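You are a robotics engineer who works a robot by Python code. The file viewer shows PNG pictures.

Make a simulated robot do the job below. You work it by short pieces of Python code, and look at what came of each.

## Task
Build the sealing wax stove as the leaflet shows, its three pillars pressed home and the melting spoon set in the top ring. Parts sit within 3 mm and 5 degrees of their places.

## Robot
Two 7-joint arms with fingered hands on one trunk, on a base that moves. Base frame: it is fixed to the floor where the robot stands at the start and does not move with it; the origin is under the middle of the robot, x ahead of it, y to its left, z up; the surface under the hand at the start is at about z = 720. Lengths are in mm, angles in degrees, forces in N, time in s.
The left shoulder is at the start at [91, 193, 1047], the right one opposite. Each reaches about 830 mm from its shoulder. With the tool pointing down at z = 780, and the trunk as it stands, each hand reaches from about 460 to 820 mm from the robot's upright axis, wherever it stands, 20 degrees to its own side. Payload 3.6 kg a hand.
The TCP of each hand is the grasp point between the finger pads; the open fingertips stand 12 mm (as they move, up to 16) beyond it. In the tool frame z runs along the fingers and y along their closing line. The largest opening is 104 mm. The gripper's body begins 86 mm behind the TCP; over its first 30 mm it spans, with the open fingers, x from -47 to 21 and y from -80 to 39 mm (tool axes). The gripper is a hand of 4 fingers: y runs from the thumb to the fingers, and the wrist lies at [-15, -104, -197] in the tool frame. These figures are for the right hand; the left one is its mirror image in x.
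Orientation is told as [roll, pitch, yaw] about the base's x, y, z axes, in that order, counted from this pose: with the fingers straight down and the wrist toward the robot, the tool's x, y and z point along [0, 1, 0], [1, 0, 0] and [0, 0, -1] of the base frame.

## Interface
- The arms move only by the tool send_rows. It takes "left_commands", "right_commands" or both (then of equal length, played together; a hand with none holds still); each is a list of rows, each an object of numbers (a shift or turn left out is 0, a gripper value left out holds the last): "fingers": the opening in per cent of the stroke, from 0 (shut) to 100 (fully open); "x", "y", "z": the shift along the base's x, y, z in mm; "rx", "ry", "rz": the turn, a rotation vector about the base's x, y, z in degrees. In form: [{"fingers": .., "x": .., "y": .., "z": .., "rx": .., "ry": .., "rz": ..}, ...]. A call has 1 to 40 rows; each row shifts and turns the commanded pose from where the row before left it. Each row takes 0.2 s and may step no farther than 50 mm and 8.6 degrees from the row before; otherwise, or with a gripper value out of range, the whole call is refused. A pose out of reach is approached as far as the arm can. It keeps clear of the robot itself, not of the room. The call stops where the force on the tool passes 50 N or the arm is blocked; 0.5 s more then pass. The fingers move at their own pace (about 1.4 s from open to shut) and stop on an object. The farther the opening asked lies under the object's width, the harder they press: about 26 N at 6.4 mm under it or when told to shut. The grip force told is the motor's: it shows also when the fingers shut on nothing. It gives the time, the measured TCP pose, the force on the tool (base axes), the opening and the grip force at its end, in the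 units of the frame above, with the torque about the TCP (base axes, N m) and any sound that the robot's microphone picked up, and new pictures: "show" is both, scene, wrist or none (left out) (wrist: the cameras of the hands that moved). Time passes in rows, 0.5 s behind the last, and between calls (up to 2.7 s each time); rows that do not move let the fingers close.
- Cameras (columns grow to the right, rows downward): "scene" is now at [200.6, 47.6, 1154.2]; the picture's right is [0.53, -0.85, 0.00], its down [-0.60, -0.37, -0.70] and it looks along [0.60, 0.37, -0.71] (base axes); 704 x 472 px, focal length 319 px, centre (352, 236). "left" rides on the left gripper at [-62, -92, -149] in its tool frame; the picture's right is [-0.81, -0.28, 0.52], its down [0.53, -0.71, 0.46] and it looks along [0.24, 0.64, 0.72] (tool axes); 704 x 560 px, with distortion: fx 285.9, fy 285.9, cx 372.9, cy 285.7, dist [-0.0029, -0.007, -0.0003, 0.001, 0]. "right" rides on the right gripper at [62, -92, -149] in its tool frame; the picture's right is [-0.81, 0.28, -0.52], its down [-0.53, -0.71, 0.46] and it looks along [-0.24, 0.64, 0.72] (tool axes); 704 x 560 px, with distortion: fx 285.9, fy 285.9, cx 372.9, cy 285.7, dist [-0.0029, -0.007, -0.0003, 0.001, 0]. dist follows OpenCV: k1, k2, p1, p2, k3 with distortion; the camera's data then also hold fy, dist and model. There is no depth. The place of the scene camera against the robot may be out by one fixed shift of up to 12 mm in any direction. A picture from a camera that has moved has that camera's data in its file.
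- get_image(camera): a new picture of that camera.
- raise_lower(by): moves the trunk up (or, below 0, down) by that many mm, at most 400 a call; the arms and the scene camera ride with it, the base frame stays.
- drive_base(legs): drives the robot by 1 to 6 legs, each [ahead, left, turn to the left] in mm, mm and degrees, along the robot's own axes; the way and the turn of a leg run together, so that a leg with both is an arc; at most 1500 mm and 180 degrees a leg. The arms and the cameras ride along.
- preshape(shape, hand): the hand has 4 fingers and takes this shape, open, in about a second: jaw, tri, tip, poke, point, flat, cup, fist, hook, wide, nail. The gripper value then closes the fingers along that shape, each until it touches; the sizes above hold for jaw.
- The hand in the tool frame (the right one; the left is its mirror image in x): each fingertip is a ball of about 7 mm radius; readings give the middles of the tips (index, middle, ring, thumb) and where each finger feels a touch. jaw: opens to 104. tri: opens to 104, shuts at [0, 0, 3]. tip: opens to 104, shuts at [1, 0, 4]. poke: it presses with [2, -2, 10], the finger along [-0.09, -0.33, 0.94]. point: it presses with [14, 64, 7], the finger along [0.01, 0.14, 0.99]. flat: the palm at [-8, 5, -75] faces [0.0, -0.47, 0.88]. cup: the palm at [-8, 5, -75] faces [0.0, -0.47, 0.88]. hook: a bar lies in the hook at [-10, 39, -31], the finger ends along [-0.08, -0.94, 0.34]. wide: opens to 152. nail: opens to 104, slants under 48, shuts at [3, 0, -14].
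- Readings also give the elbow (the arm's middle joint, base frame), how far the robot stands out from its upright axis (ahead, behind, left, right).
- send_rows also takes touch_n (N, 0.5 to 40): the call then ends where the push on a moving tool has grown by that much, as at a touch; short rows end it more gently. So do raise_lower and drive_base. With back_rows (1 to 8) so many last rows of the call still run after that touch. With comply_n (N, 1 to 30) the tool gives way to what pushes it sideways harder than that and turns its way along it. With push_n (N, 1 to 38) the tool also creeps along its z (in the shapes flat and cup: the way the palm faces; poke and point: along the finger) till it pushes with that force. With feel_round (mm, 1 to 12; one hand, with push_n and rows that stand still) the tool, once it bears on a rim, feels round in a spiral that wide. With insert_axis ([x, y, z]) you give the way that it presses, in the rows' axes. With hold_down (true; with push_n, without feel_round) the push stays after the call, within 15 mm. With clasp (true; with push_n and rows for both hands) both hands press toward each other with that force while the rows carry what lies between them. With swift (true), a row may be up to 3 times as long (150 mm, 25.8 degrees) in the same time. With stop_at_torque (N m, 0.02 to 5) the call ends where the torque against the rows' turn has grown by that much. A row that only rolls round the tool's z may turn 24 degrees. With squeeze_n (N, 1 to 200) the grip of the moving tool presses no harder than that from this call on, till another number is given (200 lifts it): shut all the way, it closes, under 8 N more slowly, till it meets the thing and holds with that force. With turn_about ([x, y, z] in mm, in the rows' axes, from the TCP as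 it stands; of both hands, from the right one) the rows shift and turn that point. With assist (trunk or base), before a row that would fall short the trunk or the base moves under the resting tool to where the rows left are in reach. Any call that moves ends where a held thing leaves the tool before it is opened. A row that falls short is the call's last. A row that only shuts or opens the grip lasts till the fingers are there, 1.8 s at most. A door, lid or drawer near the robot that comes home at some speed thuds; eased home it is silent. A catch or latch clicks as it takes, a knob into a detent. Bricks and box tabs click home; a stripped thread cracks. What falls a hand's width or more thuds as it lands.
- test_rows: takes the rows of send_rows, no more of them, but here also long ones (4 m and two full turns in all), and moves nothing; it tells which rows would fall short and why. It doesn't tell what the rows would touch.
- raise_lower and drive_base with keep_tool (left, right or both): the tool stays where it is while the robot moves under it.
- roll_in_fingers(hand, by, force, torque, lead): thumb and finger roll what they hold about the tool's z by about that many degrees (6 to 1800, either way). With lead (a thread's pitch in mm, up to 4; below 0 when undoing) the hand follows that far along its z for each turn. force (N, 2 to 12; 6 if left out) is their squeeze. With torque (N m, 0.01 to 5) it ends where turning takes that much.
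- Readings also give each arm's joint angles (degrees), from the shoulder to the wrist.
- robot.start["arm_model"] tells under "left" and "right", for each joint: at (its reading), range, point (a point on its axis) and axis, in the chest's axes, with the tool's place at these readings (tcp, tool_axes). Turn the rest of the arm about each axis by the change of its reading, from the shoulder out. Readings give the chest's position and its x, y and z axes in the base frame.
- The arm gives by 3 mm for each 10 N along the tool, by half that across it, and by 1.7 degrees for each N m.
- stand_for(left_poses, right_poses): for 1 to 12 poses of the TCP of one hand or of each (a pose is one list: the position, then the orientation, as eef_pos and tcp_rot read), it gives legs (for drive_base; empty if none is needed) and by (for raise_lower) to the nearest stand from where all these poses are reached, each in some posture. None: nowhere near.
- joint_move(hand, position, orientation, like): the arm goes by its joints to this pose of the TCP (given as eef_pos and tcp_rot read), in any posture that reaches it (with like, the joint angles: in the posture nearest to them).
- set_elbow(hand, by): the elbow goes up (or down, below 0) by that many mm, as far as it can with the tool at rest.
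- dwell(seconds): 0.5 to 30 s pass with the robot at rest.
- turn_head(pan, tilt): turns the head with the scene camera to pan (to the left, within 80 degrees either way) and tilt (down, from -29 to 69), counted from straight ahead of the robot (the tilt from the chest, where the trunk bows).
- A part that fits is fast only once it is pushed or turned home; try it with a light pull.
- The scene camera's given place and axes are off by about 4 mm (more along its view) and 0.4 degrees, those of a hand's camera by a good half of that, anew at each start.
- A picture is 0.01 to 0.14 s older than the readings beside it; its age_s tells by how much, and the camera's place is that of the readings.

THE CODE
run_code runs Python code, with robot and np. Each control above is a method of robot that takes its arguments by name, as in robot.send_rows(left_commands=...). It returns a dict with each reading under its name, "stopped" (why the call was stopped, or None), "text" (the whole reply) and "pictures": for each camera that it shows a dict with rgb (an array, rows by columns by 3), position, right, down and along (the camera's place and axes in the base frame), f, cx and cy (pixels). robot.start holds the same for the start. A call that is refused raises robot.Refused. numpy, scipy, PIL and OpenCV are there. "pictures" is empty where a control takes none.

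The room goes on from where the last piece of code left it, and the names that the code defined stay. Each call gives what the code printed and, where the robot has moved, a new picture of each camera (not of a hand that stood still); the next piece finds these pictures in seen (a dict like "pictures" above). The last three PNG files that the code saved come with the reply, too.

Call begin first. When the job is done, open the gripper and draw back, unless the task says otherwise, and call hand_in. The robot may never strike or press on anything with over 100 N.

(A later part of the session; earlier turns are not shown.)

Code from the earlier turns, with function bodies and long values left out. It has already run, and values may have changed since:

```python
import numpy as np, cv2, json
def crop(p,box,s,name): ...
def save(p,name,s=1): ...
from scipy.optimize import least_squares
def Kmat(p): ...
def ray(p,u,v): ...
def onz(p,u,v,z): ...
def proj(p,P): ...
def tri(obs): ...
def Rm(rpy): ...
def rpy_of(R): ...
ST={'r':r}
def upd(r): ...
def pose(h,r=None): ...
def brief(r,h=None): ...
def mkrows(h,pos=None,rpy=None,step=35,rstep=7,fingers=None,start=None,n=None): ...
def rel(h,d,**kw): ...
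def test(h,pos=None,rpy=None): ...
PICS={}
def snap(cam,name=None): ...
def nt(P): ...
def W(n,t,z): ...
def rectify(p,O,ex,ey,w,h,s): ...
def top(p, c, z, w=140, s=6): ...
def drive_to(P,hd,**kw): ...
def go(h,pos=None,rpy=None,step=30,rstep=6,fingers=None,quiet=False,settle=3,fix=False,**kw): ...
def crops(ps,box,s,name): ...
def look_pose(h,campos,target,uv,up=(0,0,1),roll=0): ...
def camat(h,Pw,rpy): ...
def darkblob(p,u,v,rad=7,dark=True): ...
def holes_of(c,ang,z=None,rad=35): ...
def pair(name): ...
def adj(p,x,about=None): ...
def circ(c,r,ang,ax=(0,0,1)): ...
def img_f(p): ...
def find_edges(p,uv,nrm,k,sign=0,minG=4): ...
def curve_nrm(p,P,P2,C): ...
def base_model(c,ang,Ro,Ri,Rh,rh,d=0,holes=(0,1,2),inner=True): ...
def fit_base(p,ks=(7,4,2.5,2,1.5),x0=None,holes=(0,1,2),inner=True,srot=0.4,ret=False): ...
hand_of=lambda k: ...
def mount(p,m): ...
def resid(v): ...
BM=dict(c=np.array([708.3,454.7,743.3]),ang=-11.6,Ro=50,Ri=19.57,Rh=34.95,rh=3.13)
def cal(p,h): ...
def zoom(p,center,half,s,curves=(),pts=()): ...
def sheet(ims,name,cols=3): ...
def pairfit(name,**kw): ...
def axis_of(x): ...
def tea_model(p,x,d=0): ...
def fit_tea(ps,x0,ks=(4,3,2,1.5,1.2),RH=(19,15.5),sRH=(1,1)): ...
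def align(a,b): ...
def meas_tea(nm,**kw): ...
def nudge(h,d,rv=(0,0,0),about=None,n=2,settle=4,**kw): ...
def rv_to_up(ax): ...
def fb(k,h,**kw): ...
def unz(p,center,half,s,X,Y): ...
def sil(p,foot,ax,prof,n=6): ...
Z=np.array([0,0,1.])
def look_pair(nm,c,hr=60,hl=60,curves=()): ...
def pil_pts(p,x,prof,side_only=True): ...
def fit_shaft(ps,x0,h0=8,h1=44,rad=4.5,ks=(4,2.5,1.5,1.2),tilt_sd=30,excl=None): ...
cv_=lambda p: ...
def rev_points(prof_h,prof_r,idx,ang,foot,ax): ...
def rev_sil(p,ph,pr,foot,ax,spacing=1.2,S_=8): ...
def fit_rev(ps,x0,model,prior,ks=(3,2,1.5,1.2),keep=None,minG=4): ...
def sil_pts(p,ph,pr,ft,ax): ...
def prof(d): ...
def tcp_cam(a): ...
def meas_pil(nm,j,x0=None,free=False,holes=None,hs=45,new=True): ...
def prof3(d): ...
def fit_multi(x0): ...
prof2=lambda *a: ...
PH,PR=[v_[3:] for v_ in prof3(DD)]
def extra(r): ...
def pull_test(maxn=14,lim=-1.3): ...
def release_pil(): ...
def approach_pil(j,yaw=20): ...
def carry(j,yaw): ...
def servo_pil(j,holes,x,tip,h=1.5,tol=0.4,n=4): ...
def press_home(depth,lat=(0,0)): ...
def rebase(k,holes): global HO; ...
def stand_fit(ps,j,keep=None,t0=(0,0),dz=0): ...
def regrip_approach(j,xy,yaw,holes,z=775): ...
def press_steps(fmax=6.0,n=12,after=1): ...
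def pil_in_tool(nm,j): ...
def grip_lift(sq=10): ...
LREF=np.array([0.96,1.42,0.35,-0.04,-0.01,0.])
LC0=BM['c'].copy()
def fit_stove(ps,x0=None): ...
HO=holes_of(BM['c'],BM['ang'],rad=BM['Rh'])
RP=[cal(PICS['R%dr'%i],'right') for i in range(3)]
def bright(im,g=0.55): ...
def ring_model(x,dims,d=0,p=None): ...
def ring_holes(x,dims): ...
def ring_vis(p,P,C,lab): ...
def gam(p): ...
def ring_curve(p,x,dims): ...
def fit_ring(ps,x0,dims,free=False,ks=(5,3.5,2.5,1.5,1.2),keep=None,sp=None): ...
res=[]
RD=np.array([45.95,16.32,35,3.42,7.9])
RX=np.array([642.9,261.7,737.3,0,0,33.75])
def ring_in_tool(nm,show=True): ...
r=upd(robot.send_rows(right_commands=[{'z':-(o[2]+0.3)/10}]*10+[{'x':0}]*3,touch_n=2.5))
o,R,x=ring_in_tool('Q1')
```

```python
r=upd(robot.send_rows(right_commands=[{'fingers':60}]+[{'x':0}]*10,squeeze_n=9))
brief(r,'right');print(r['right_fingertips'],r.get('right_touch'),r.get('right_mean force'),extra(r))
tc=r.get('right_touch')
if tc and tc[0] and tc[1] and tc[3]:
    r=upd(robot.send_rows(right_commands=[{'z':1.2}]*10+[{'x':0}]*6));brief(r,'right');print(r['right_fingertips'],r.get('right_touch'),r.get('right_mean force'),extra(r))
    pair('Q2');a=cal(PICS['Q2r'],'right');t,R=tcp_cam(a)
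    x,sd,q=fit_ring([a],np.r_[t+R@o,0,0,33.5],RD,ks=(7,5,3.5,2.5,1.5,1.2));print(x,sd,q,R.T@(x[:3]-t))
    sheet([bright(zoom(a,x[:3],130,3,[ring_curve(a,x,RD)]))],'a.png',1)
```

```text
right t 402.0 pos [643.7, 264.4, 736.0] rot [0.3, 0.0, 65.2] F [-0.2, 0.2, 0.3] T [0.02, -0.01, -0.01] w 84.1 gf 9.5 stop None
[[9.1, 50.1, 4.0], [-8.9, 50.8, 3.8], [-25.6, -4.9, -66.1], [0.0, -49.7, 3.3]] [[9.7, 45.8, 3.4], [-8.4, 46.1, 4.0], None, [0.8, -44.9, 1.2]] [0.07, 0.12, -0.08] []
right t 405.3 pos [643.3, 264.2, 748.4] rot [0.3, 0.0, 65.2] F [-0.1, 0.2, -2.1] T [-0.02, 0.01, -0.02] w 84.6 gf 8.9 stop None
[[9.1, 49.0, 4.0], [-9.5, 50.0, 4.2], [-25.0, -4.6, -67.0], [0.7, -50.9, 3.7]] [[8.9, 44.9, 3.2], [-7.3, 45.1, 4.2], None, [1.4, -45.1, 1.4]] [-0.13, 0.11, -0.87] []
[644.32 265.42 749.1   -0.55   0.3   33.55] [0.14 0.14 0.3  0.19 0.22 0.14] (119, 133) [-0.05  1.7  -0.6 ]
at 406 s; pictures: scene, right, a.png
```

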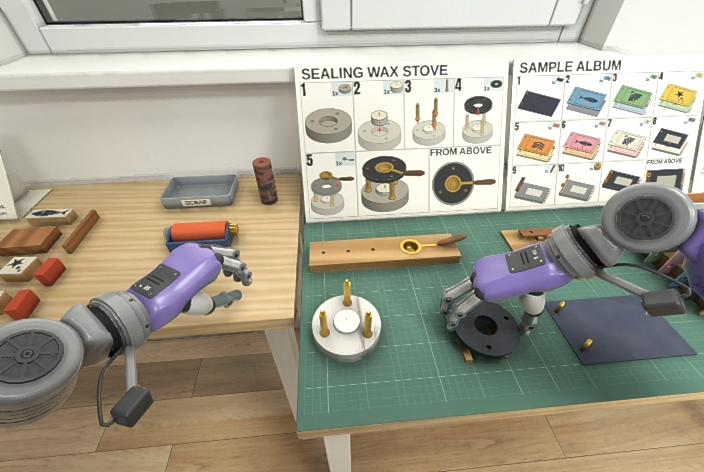

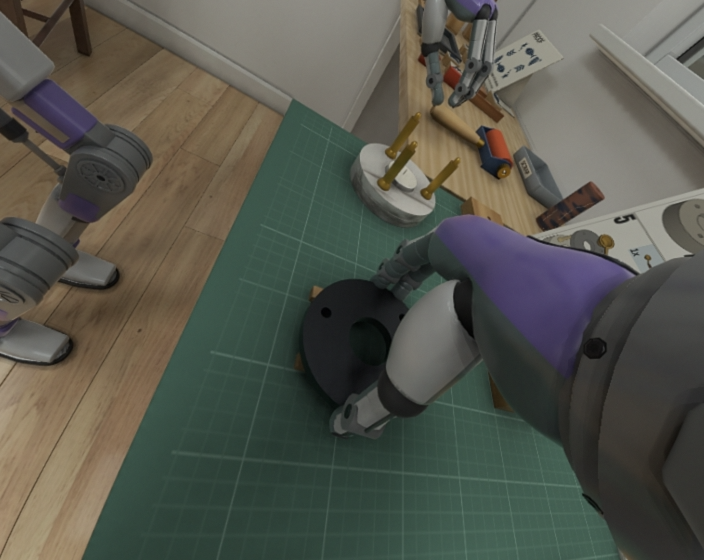

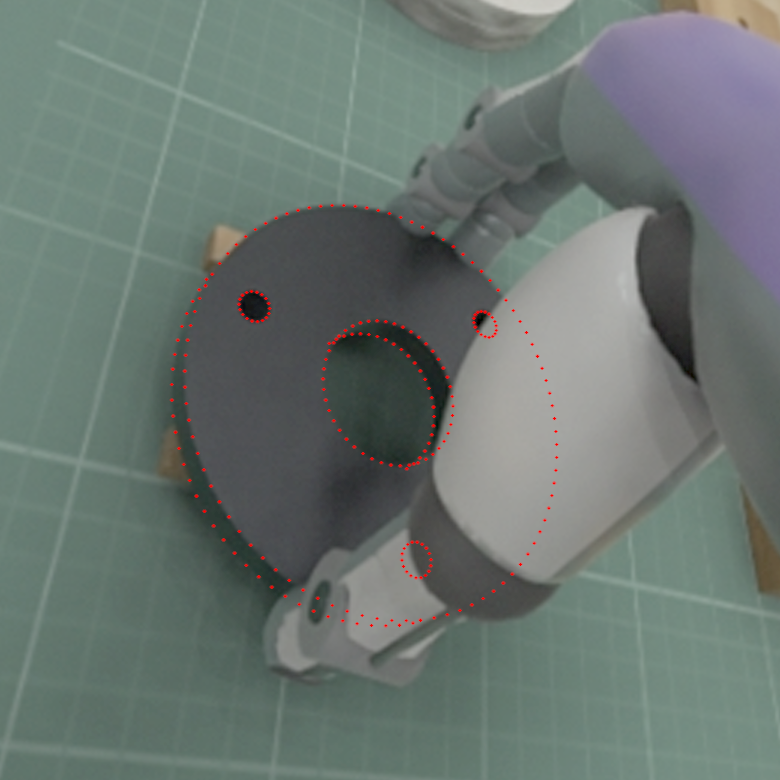

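```python
RG=dict(c=R.T@(x[:3]-t),u=R.T@axis_of(x[3:5]),dang=x[5]-65.2)
go('right',[643.3,264,835],None,step=6,quiet=True);print(ST['r'].get('right_touch'))
yaw=BM['ang']-RG['dang'];print(yaw)
Rt=Rm([0,0,yaw]);P=BM['c']+[0,0,53.3+8+10]-Rt@RG['c']
go('right',np.r_[P[:2],835],[0,0,yaw],step=9,rstep=2.5);print(ST['r'].get('right_touch'))
go('right',P,[0,0,yaw],step=4)
PT=HO+[0,0,53.3]
def meas_ring(nm,new=True,x0=None):
    if new: pair(nm)
    a=fit_base(cal(PICS[nm+'r'],'right'),ks=(4,2.5,1.5),srot=0.1,holes=(),inner=False)
    b=fit_base(adj(cal(PICS[nm+'l'],'left'),LREF,LC0),ks=(3,2,1.5),srot=0.03,holes=(),inner=False)
    t,R=tcp_cam(a)
    if x0 is None:
        u=R@RG['u'];x0=np.r_[t+R@RG['c'],np.degrees(np.arctan(u[:2]/u[2])),rpy_of(R)[2]+RG['dang']]
    x,sd,q=fit_ring([a,b],x0,RD,ks=(5,3.5,2.5,1.5,1.2))
    H=ring_holes(x,RD)-axis_of(x[3:5])*RD[4]
    print('cams',a['x'],a['fit'],b['x'],b['fit']);print('ring top-rel',x[:3]-BM['c'],'tilt',x[3:5],'dang',round(x[5]-BM['ang'],2),sd,q)
    print('hole mouths - pin tips',(H-PT).round(2).tolist())
    RG.update(c=R.T@(x[:3]-t),u=R.T@axis_of(x[3:5]),dang=x[5]-rpy_of(R)[2]);print('in tool',RG['c'],RG['u']*100,round(RG['dang'],2))
    cv_=lambda p:[ring_curve(p,x,RD)]+[(sil_pts(p,PH,PR,h,Z)[::2],(0,0,255)) for h in HO]
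    sheet([bright(zoom(a,x[:3]-[0,0,20],115,3.4,cv_(a))),bright(zoom(b,x[:3]-[0,0,20],125,3.12,cv_(b)))],'a.png',2)
    return x
x=meas_ring('U0')
```

```text
[[8.7, 44.6, 1.9], [-8.6, 44.8, 4.0], None, [0.8, -46.1, 2.2]]
14.996055917044568
right t 414.8 pos [703.1, 457.0, 834.0] rot [-0.1, -0.1, 14.8] F [0.1, 0.4, -0.8] T [0.01, 0.0, 0.0] w 82.0 gf 8.9 stop None
[[8.4, 45.1, 2.0], [-7.8, 44.8, 3.9], None, [0.4, -44.9, 1.0]]
right t 416.7 pos [700.1, 453.1, 814.3] rot [-0.1, -0.1, 14.8] F [0.1, 0.2, -0.6] T [-0.01, -0.03, 0.02] w 81.9 gf 9.6 stop None
cams [-0.37  1.57  0.58 -0.01 -0.05  0.  ] (43, 90, 0.19) [-0.11 -0.04 -0.06 -0.   -0.01 -0.  ] (76, 90, 0.15)
ring top-rel [-1.05 -0.74 72.38] tilt [ 0.43 -0.48] dang 0.21 [0.04 0.05 0.02 0.05 0.04 0.14] (325, 356)
hole mouths - pin tips [[-1.02, -0.56, 10.85], [-1.24, -0.66, 11.53], [-1.05, -0.8, 11.17]]
in tool [ 0.14  1.31 -1.64] [ -1.4    0.95 -99.99] -31.42
at 417 s; pictures: scene, right, a.png
```

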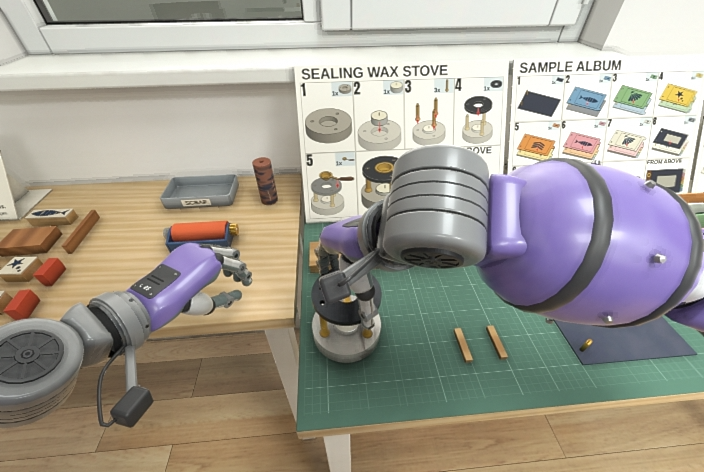

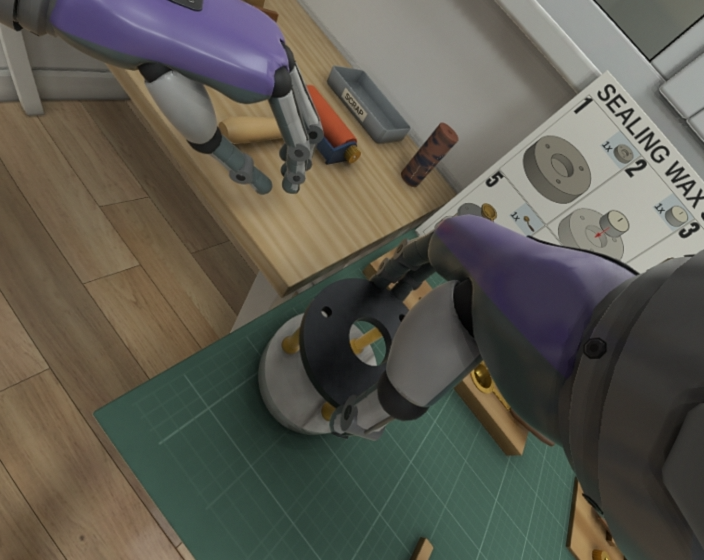

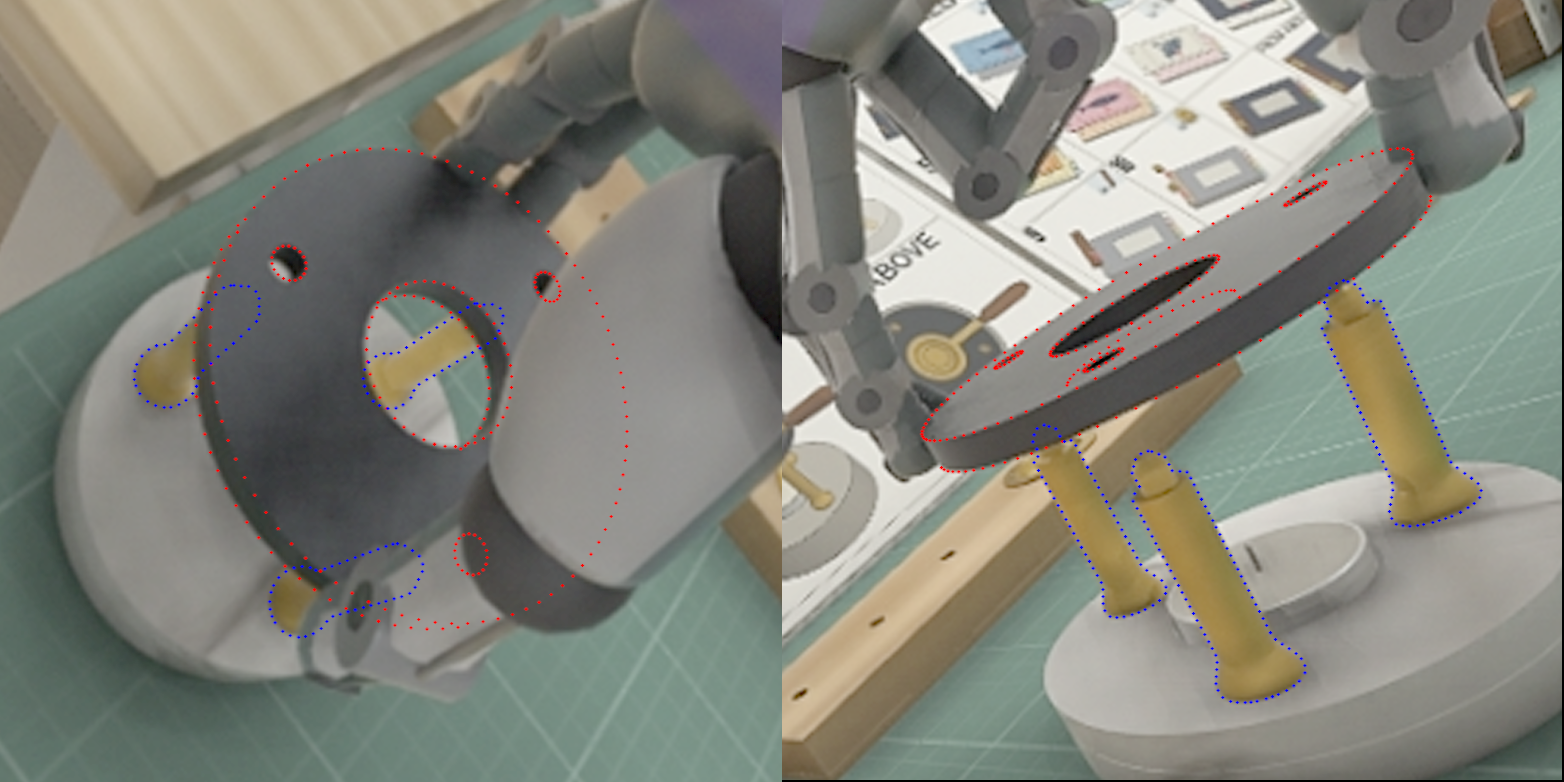

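```python
for it in range(4):
    e=BM['c']+[0,0,53.3+7.9+1.5]-x[:3]
    if np.hypot(*e[:2])<0.45 and abs(e[2])<1.2: break
    if abs(e[2])<1: e[2]=0
    nudge('right',e*(1 if it==0 else 0.75),n=4 if it==0 else 1,settle=5)
    x=meas_ring('U1')
```

```text
right t 419.1 pos [701.9, 454.8, 804.9] rot [-0.1, -0.1, 14.9] F [-0.3, -0.5, -0.8] T [0.01, 0.01, -0.02] w 82.0 gf 9.7 stop None
cams [ 0.11 -0.02 -0.38 -0.02 -0.03 -0.  ] (36, 90, 0.17) [-0.13 -0.   -0.06 -0.01 -0.01 -0.  ] (73, 90, 0.15)
ring top-rel [ 0.95 -0.48 63.41] tilt [ 0.39 -0.43] dang 0.33 [0.04 0.04 0.02 0.04 0.04 0.13] (330, 356)
hole mouths - pin tips [[1.0, -0.24, 1.91], [0.69, -0.42, 2.52], [1.0, -0.6, 2.2]]
in tool [ 0.01  1.32 -1.48] [ -1.17   0.8  -99.99] -31.31
right t 420.9 pos [701.9, 454.9, 804.9] rot [-0.1, -0.1, 14.9] F [0.1, 0.1, -2.0] T [0.02, 0.02, -0.05] w 82.0 gf 9.5 stop None
cams [ 0.03 -0.1  -0.31 -0.02 -0.03 -0.  ] (37, 90, 0.19) [-0.09 -0.04 -0.08 -0.01 -0.01 -0.  ] (71, 90, 0.16)
ring top-rel [ 0.95 -0.46 63.4 ] tilt [ 0.4  -0.43] dang 0.34 [0.04 0.04 0.02 0.04 0.04 0.12] (335, 355)
hole mouths - pin tips [[1.0, -0.22, 1.89], [0.68, -0.41, 2.51], [1.0, -0.59, 2.19]]
in tool [-0.01  1.4  -1.4 ] [ -1.17   0.82 -99.99] -31.3
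right t 422.7 pos [702.0, 454.7, 807.3] rot [-0.1, -0.1, 14.9] F [0.7, -0.2, -1.3] T [-0.01, -0.02, 0.0] w 82.0 gf 8.9 stop None
cams [ 0.55  0.58 -1.38 -0.02 -0.03  0.  ] (36, 90, 0.23) [-0.11 -0.05 -0.06 -0.01 -0.01  0.  ] (72, 90, 0.15)
ring top-rel [-0.26  0.33 63.92] tilt [ 0.39 -0.42] dang 0.3 [0.04 0.04 0.03 0.04 0.04 0.13] (331, 350)
hole mouths - pin tips [[-0.21, 0.55, 2.41], [-0.5, 0.39, 3.02], [-0.22, 0.22, 2.71]]
in tool [-0.05  1.5  -1.27] [ -1.11   0.85 -99.99] -31.35
right t 424.5 pos [701.8, 455.9, 806.1] rot [-0.1, -0.1, 14.9] F [0.5, 0.3, -1.0] T [-0.05, 0.03, -0.01] w 82.0 gf 9.3 stop None
cams [ 0.25 -0.08 -1.83 -0.04 -0.04  0.  ] (37, 90, 0.25) [-0.11 -0.02 -0.06 -0.01 -0.01 -0.  ] (71, 90, 0.13)
ring top-rel [-0.16  0.29 63.04] tilt [ 0.41 -0.37] dang 0.21 [0.04 0.04 0.03 0.04 0.04 0.12] (328, 360)
hole mouths - pin tips [[-0.13, 0.45, 1.54], [-0.35, 0.36, 2.12], [-0.16, 0.21, 1.87]]
in tool [ 0.02  1.56 -1.26] [ -0.98   1.06 -99.99] -31.42
at 425 s; pictures: scene, right, a.png
```

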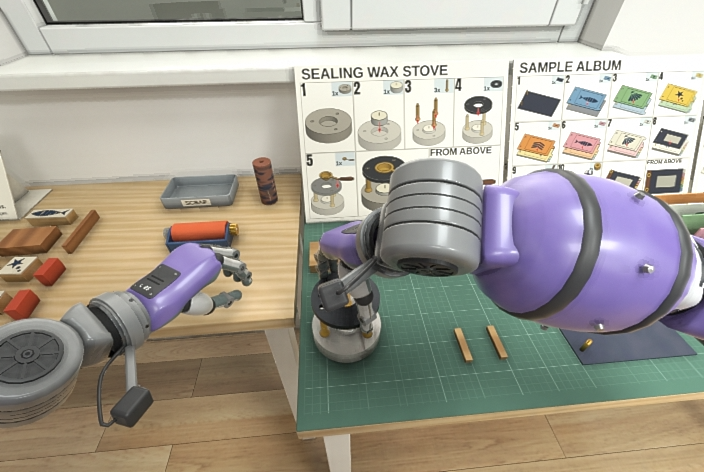

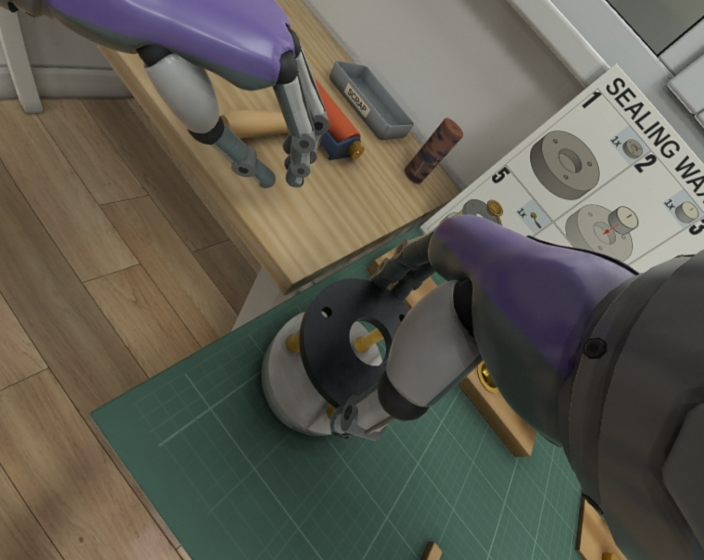

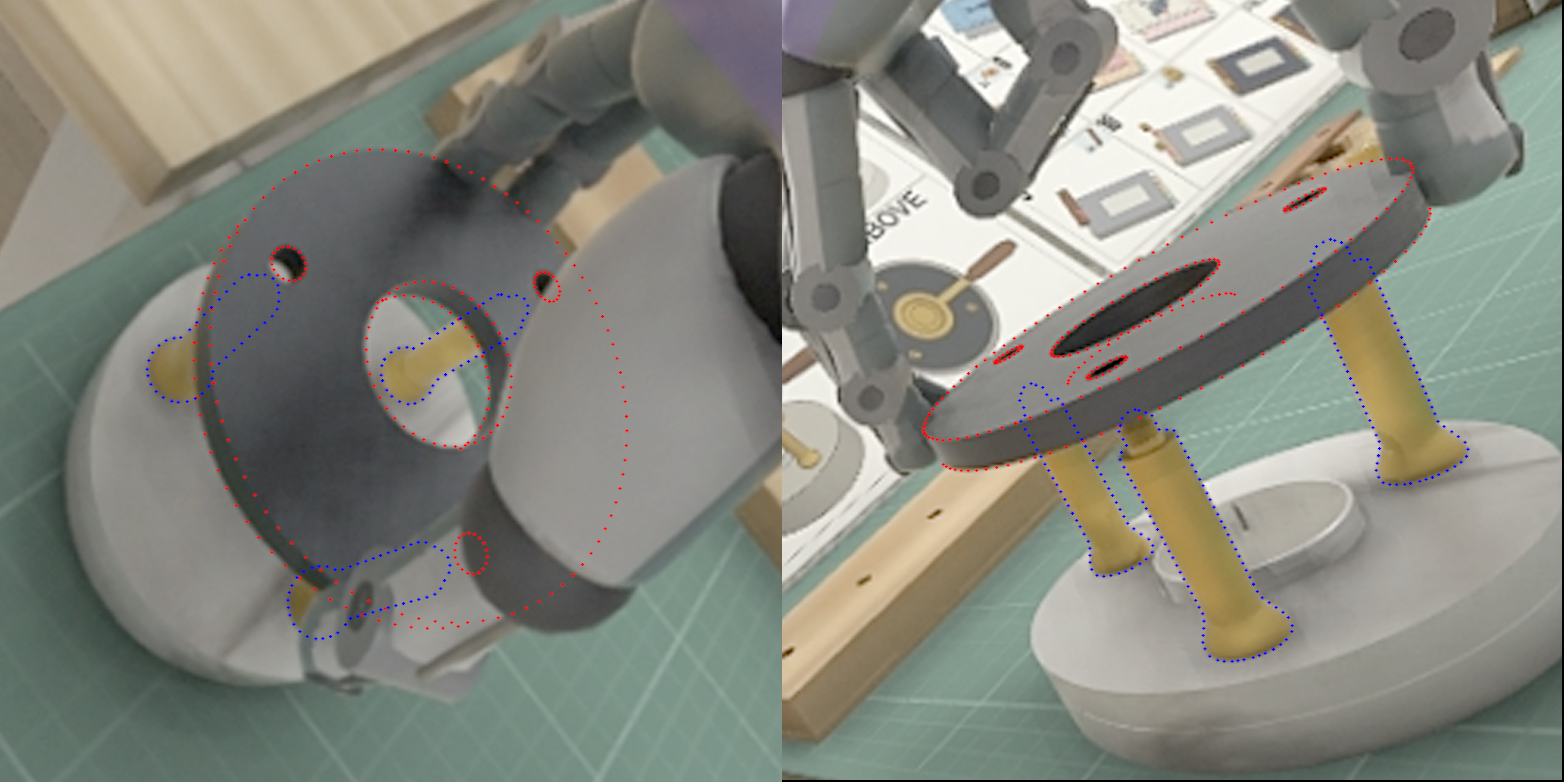

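```python
r=upd(robot.send_rows(right_commands=[{'z':-0.6,'y':-0.03}]*8+[{'x':0}]*4,touch_n=2.5));brief(r,'right');print(r.get('right_mean force'),r.get('right_touch'),extra(r))
x=meas_ring('U2')
```

```text
right t 427.6 pos [701.9, 454.3, 802.0] rot [-0.1, -0.1, 14.9] F [-0.3, -0.4, -0.9] T [0.03, 0.02, 0.0] w 82.0 gf 8.7 stop None
[0.22, 0.05, -1.19] [[9.3, 45.7, 2.5], [-8.6, 44.7, 3.8], None, [1.4, -44.9, 0.6]] []
cams [ 1.06  0.35 -0.78 -0.02 -0.07  0.  ] (35, 90, 0.26) [-0.09 -0.04 -0.07 -0.01 -0.01 -0.  ] (65, 90, 0.14)
ring top-rel [-0.15  0.47 58.33] tilt [ 0.44 -0.4 ] dang 0.27 [0.04 0.04 0.03 0.04 0.04 0.11] (339, 363)
hole mouths - pin tips [[-0.12, 0.67, -3.19], [-0.38, 0.53, -2.57], [-0.13, 0.37, -2.84]]
in tool [ 0.02  1.34 -1.57] [ -1.25   0.94 -99.99] -31.36
at 428 s; pictures: scene, right, a.png
```

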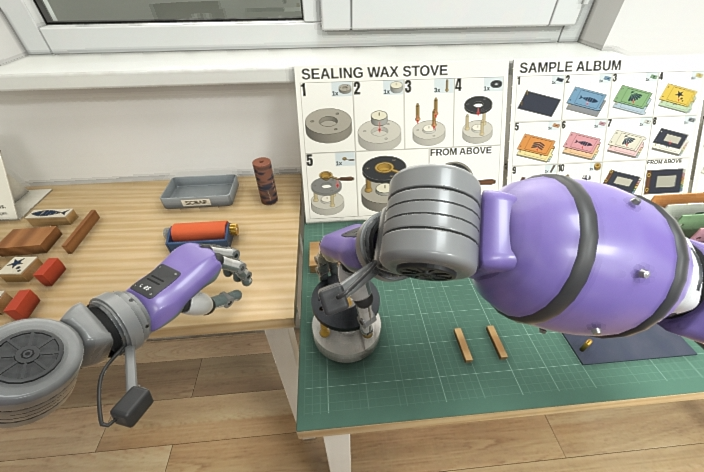

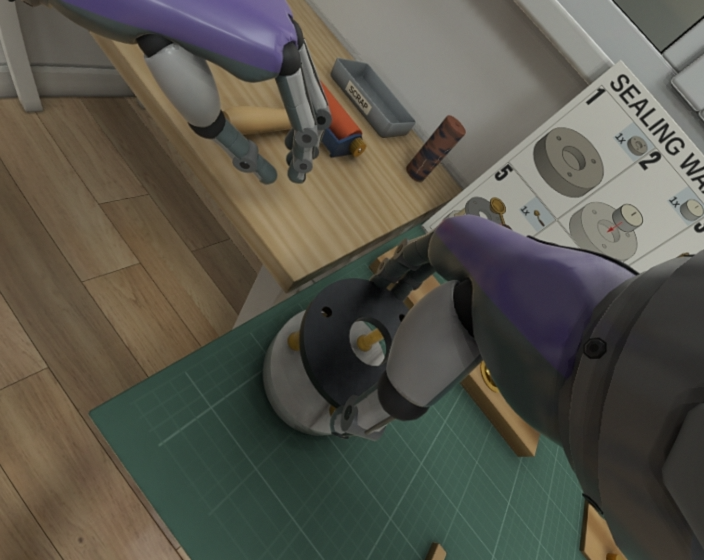

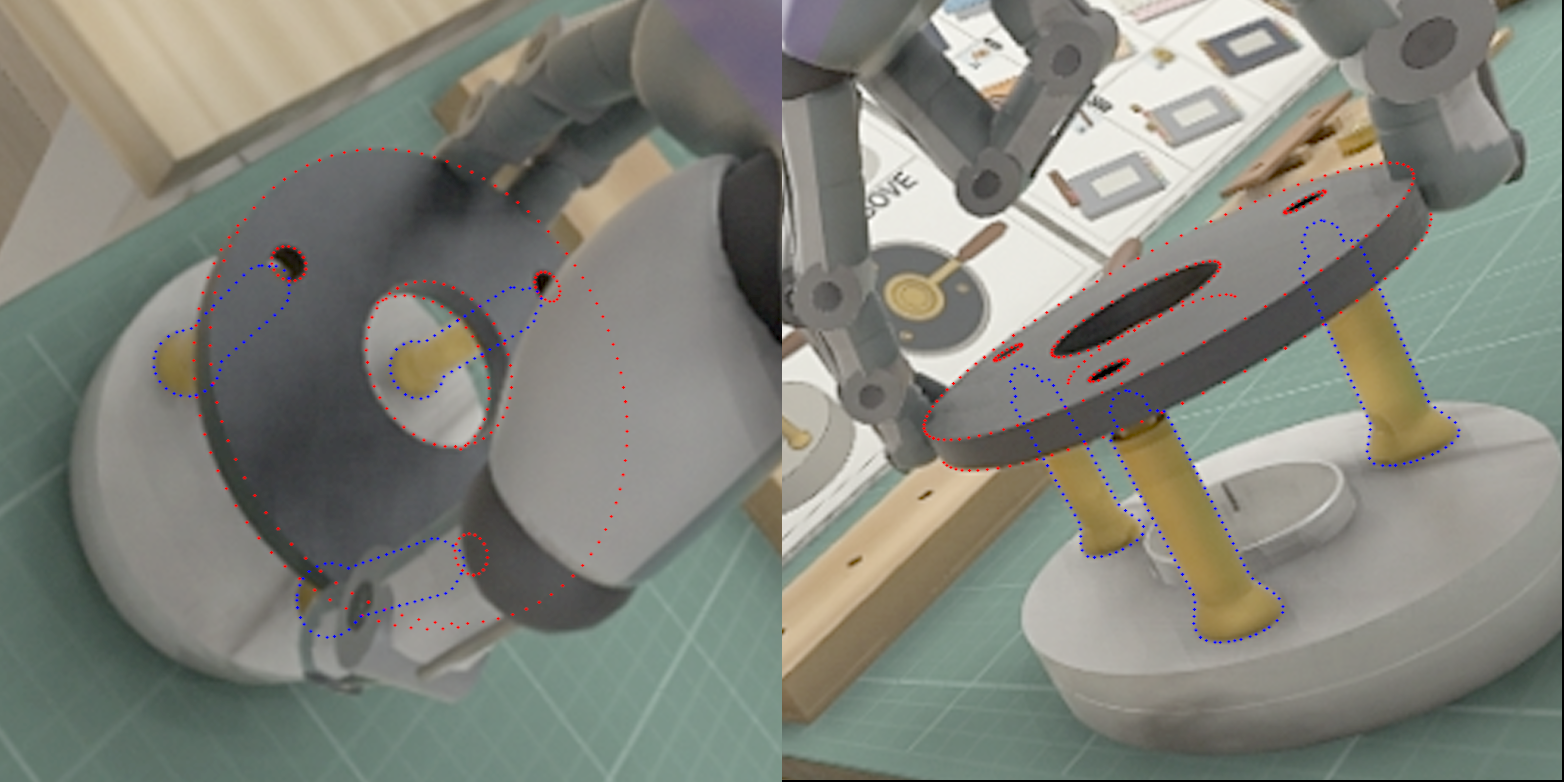

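```python
r=upd(robot.send_rows(right_commands=[{'z':-0.6,'y':-0.05}]*6+[{'x':0}]*4,touch_n=2.5));brief(r,'right');print(r.get('right_mean force'),r.get('right_touch'),extra(r))
print(press_steps(fmax=4.5,n=9))
x=meas_ring('U3')
```

```text
right t 430.3 pos [701.7, 455.2, 797.6] rot [-0.1, -0.1, 14.9] F [0.1, 0.3, -0.5] T [0.0, 0.0, 0.03] w 81.8 gf 8.8 stop None
[-0.28, 0.09, -1.26] [[9.4, 44.9, 2.0], [-8.0, 44.7, 4.6], None, [0.6, -44.8, 0.6]] []
[701.8, 455.2, 797.3] [0.06, -0.07, -1.2] 9.3 [[9.3, 45.2, 1.6], [-8.1, 44.7, 3.2], None, [0.4, -44.9, 0.9]] None []
[702.5, 455.2, 796.2] [0.18, -0.15, 0.62] 9.6 [[8.6, 44.3, 1.7], [-8.2, 45.0, 3.4], None, [0.7, -44.3, 0.6]] None []
[702.4, 455.2, 796.2] [0.08, 0.27, 0.94] 9.0 [[9.0, 45.3, 2.1], [-7.3, 44.8, 4.0], None, [1.1, -45.1, 0.3]] None []
[702.4, 455.3, 796.0] [0.57, -0.2, 2.54] 8.4 [[8.8, 44.9, 1.8], [-8.4, 44.7, 4.2], None, [1.2, -44.5, 0.1]] None []
[702.5, 455.3, 795.7] [-0.32, -0.4, 4.11] 8.8 [[9.6, 45.0, 3.8], [-8.4, 45.2, 4.1], None, [2.2, -44.8, 0.8]] None []
[702.5, 455.3, 795.7] [0.0, -0.08, 4.12] 8.7 [[9.3, 45.4, 3.9], [-7.3, 45.3, 4.1], None, [0.6, -45.3, 0.9]] None []
[702.5, 455.0, 795.1] [-0.65, -0.48, 5.74] 8.9 [[9.7, 45.7, 3.4], [-8.5, 44.4, 4.2], None, [0.7, -45.6, 0.9]] None []
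False
cams [ 0.18  0.65 -1.39 -0.02 -0.01 -0.  ] (24, 90, 0.27) [-0.06 -0.12 -0.09 -0.    0.    0.  ] (64, 90, 0.15)
ring top-rel [ 0.14  0.07 54.04] tilt [ 0.04 -0.03] dang 0.25 [0.04 0.05 0.03 0.05 0.04 0.11] (303, 351)
hole mouths - pin tips [[0.23, 0.2, -7.19], [-0.02, 0.08, -7.14], [0.21, -0.08, -7.15]]
in tool [ 0.14  0.79 -3.41] [ -0.28   0.83 -99.99] -31.4
at 440 s; pictures: scene, right, a.png
```

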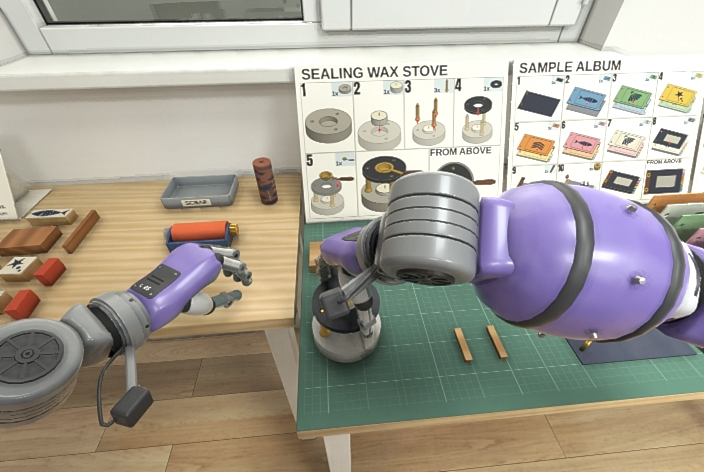

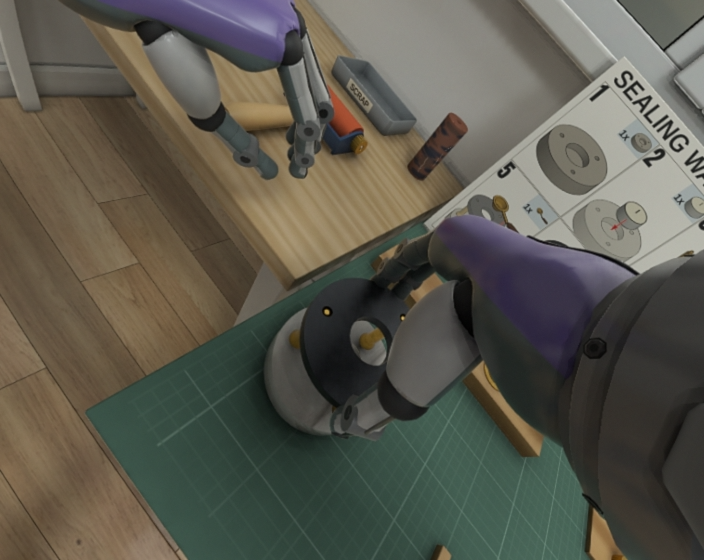

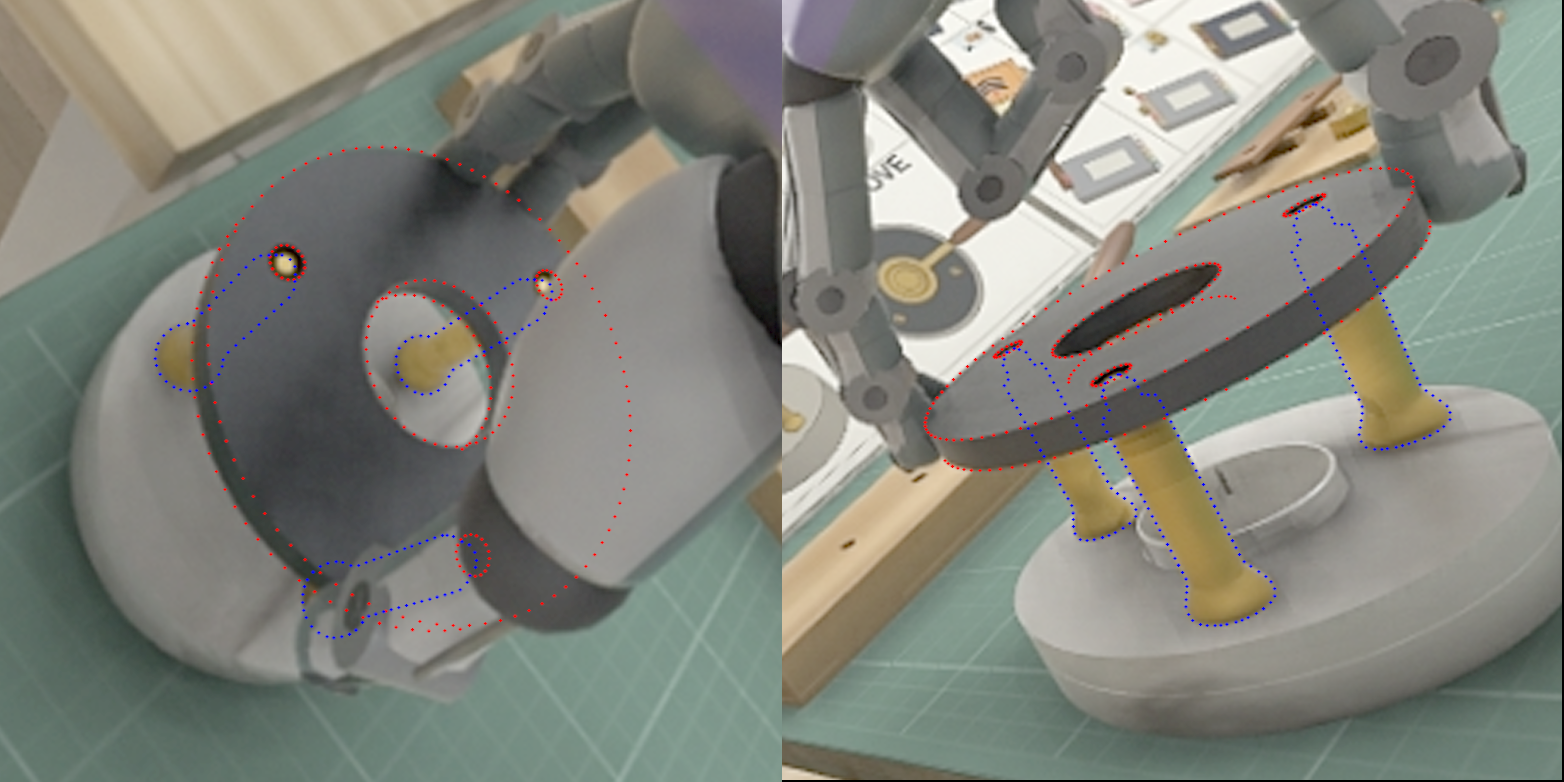

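```python
r=upd(robot.send_rows(right_commands=[{'z':0.8}]*3+[{'x':0}]*4));print(r['right_mean force'],extra(r))
r=upd(robot.send_rows(right_commands=[{'fingers':100},{'x':0},{'x':0}]));brief(r,'right');print(extra(r),r.get('right_touch'))
r=upd(robot.send_rows(right_commands=[{'z':2}]*8+[{'x':0}]*2,touch_n=3));brief(r,'right');print(extra(r))
assert not r['stopped']
rel('right',[0,0,45],step=10)
SC=np.array([826,262,750.])
for i,(d,rpy) in enumerate([((10,-85,90),(0,0,-10)),((25,-70,85),(0,0,40)),((40,-50,95),(0,-30,0))]):
    go('right',SC+d,rpy,step=20,fingers=30); pair('V%d'%i)
SP=[cal(PICS['V%dr'%i],'right') for i in range(3)]
sheet([zoom(p,SC,110,2.55) for p in SP]+[top(p,SC,743,w=160,s=3.5) for p in SP],'a.png',3)
```

```text
[0.54, -0.21, 3.57] []
right t 447.9 pos [701.9, 453.7, 796.4] rot [-0.2, -0.3, 14.9] F [0.7, -0.6, -0.1] T [0.02, 0.0, 0.0] w 95.8 gf 0.0 stop None
[] None
right t 450.0 pos [701.1, 455.3, 811.0] rot [-0.2, -0.3, 14.9] F [-0.4, 0.2, -0.2] T [-0.02, 0.0, 0.02] w 95.8 gf 0.0 stop None
[]
right t 451.7 pos [701.5, 454.6, 856.7] rot [-0.2, -0.3, 14.9] F [0.0, -0.2, 0.4] T [-0.02, -0.02, -0.01] w 95.8 gf 0.1 stop None
right t 455.6 pos [837.1, 176.8, 838.8] rot [0.4, 0.1, -9.6] F [-1.4, -0.4, -0.7] T [0.02, 0.02, 0.01] w 31.9 gf 0.0 stop None
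right t 458.6 pos [850.9, 192.3, 835.9] rot [0.0, 0.3, 39.9] F [0.5, 0.3, 0.8] T [0.0, 0.0, 0.01] w 31.9 gf 0.0 stop None
right t 461.6 pos [865.3, 210.2, 845.9] rot [0.1, -30.1, -0.4] F [-0.2, -0.2, 0.2] T [0.02, 0.02, 0.0] w 31.9 gf 0.0 stop None
at 462 s; pictures: scene, right, a.png
```

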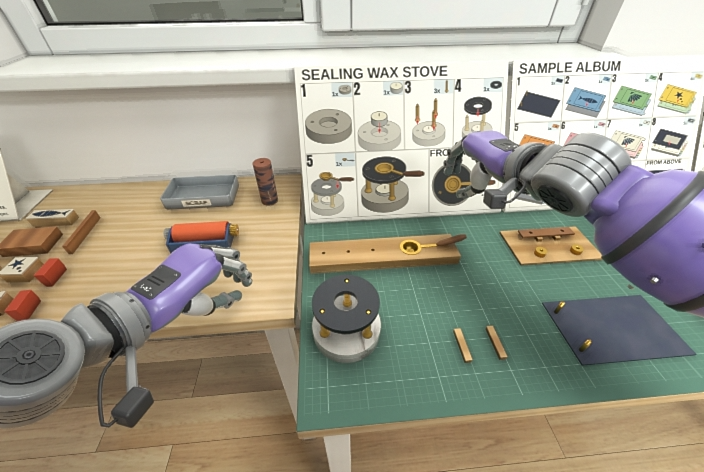

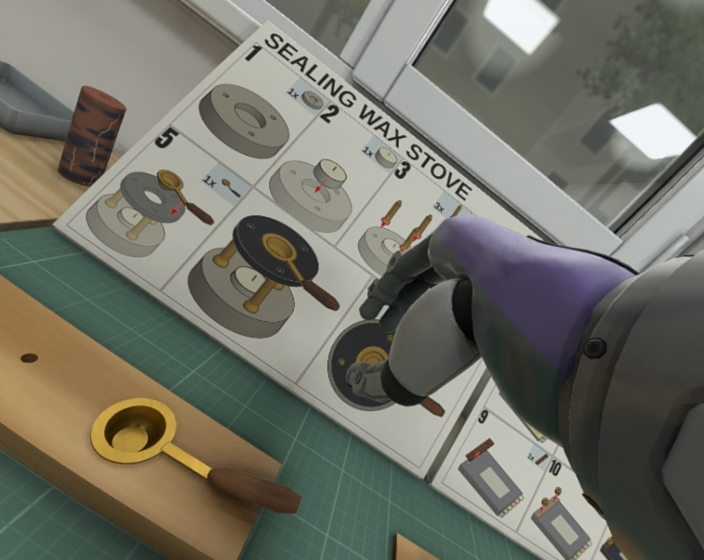

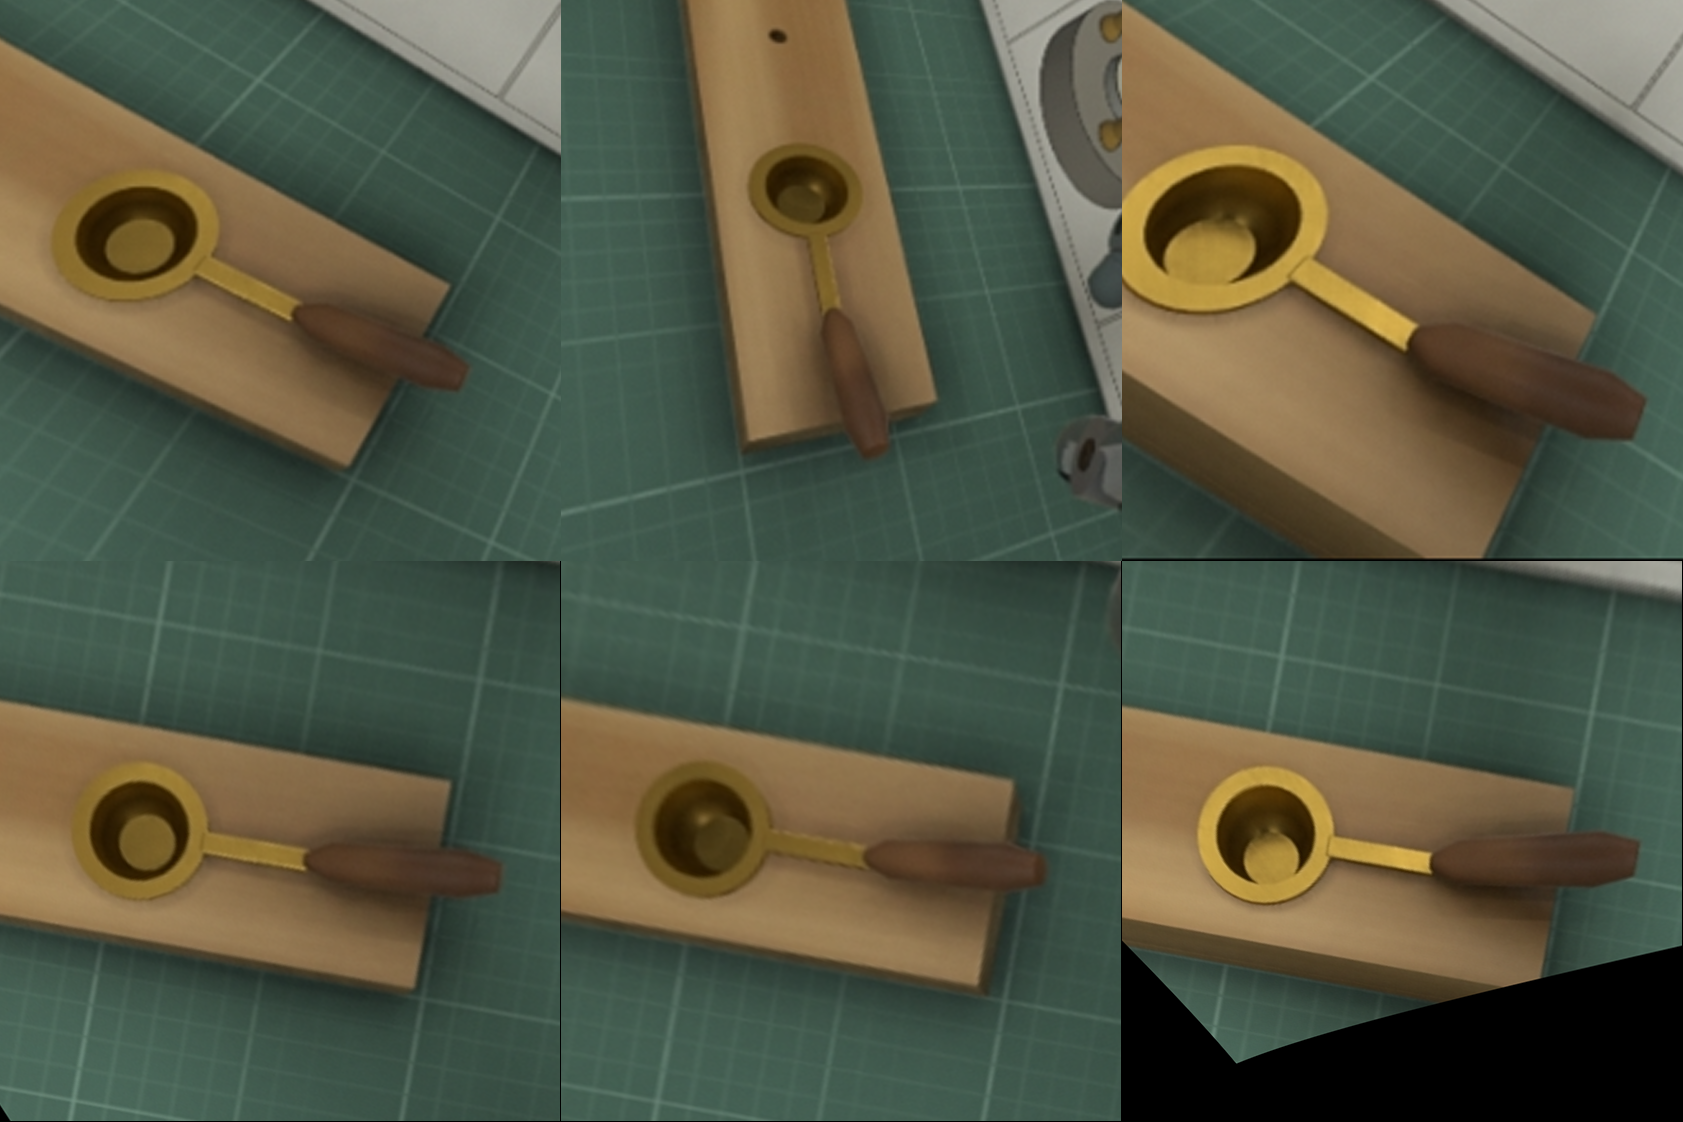

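```python
def u3(i,X,Y): return unz(SP[i],SC,110,2.55,X-561*i,Y)
pts={'bowl':[(136,234),(805,190),(1223,227)],'stem0':[(200,264),(818,238),(1301,269)],'h0':[(297,314),(831,311),(1414,339)],'h1':[(463,378),(877,451),(1638,420)]}
G={}
for k,v_ in pts.items():
    G[k],e=tri([(SP[i],*u3(i,*v_[i])) for i in range(3)]);print(k,G[k],e,nt(G[k]))
def flange_model(x,d=0,dims=None):
    c=x[:3];ax=axis_of(x[3:5]);Ro,Ri=x[5:7]
    a=np.arange(0,360,6.)+d;return np.vstack([circ(c,Ro,a,ax),circ(c,Ri,a,ax)]),np.tile(c,(120,1))
def fit_flange(ps,x0,sp,ks=(4,3,2,1.5,1.2)):
    x=np.array(x0,float);xi=x.copy()
    for k in ks:
        obs=[]
        for p in ps:
            P,C=flange_model(x);P2,_=flange_model(x,.5);uv,n=curve_nrm(p,P,P2,C);e,ok=find_edges(p,uv,n,k,minG=4);obs.append((p,ok,e,n))
        f=lambda x:np.concatenate([((proj(p,flange_model(x)[0][ok])-e[ok])*n[ok]).sum(1)/0.3 for p,ok,e,n in obs]+[(x-xi)/sp])
        x=least_squares(f,x,loss='cauchy',f_scale=max(1,k/1.5)).x
    r_=f(x)[:-7]*.3;return x,(int((abs(r_)<.6).sum()),len(r_))
for p in SP: print(fit_flange([p],np.r_[G['bowl'][:2],742.8,0,0,19.2,14],np.array([5,5,.05,5,5,2,2])))
d=G['h1']-G['h0'];print('handle len',np.linalg.norm(d),'rise',np.degrees(np.arcsin(d[2]/np.linalg.norm(d))),'az',np.degrees(np.arctan2(d[1],d[0])))
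hd0=np.array([3.5,7,7,4.5,12,45,56]);ax0=d/np.linalg.norm(d)
def handle_mod(x):
    el,az=np.radians(x[3:5]);ax=np.array([np.cos(el)*np.cos(az),np.cos(el)*np.sin(az),np.sin(el)]);h=x[5:]
    return [(np.array([0,h[4],h[5],h[6]]),h[:4],x[:3],ax)]
x0=np.r_[G['h0'],np.degrees(np.arcsin(ax0[2])),np.degrees(np.arctan2(d[1],d[0])),hd0]
xh,sd,q=fit_rev(SP,x0,handle_mod,lambda x:(x-x0)/3,ks=(4,3,2,1.5));print(xh,sd,q)
sheet([zoom(p,G['h0'],110,2.55,[sil_pts(p,*handle_mod(xh)[0])]) for p in SP],'a.png',3)
```

```text
bowl [829.19 302.36 739.87] [0.8, 0.6, 1.2] [764.09 441.76 739.87]
stem0 [826.92 283.27 739.75] [1.2, 0.7, 1.0] [765.17 422.56 739.75]
h0 [819.77 253.72 744.49] [0.2, 1.1, 1.0] [763.25 392.21 744.49]
h1 [811.77 203.03 759.88] [0.3, 1.2, 1.2] [764.18 340.91 759.88]
(array([829.11, 302.37, 742.8 ,   0.83,   1.82,  19.57,  14.24]), (102, 107))
(array([829.57, 301.61, 742.8 ,  -1.02,  -0.47,  19.48,  13.99]), (108, 118))
(array([828.09, 301.1 , 742.8 ,  -0.11,   0.29,  19.4 ,  14.13]), (116, 117))
handle len 53.568289321196616 rise 16.698745457318118 az -98.96372115441123
[821.04 253.64 742.68  14.66 -99.06   2.81   6.35   6.34   3.9   15.67  45.48  55.11] [0.21 0.12 0.43 0.58 0.32 0.14 0.06 0.04 0.08 0.63 0.32 0.16] (184, 277)
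at 462 s; pictures: a.png
```

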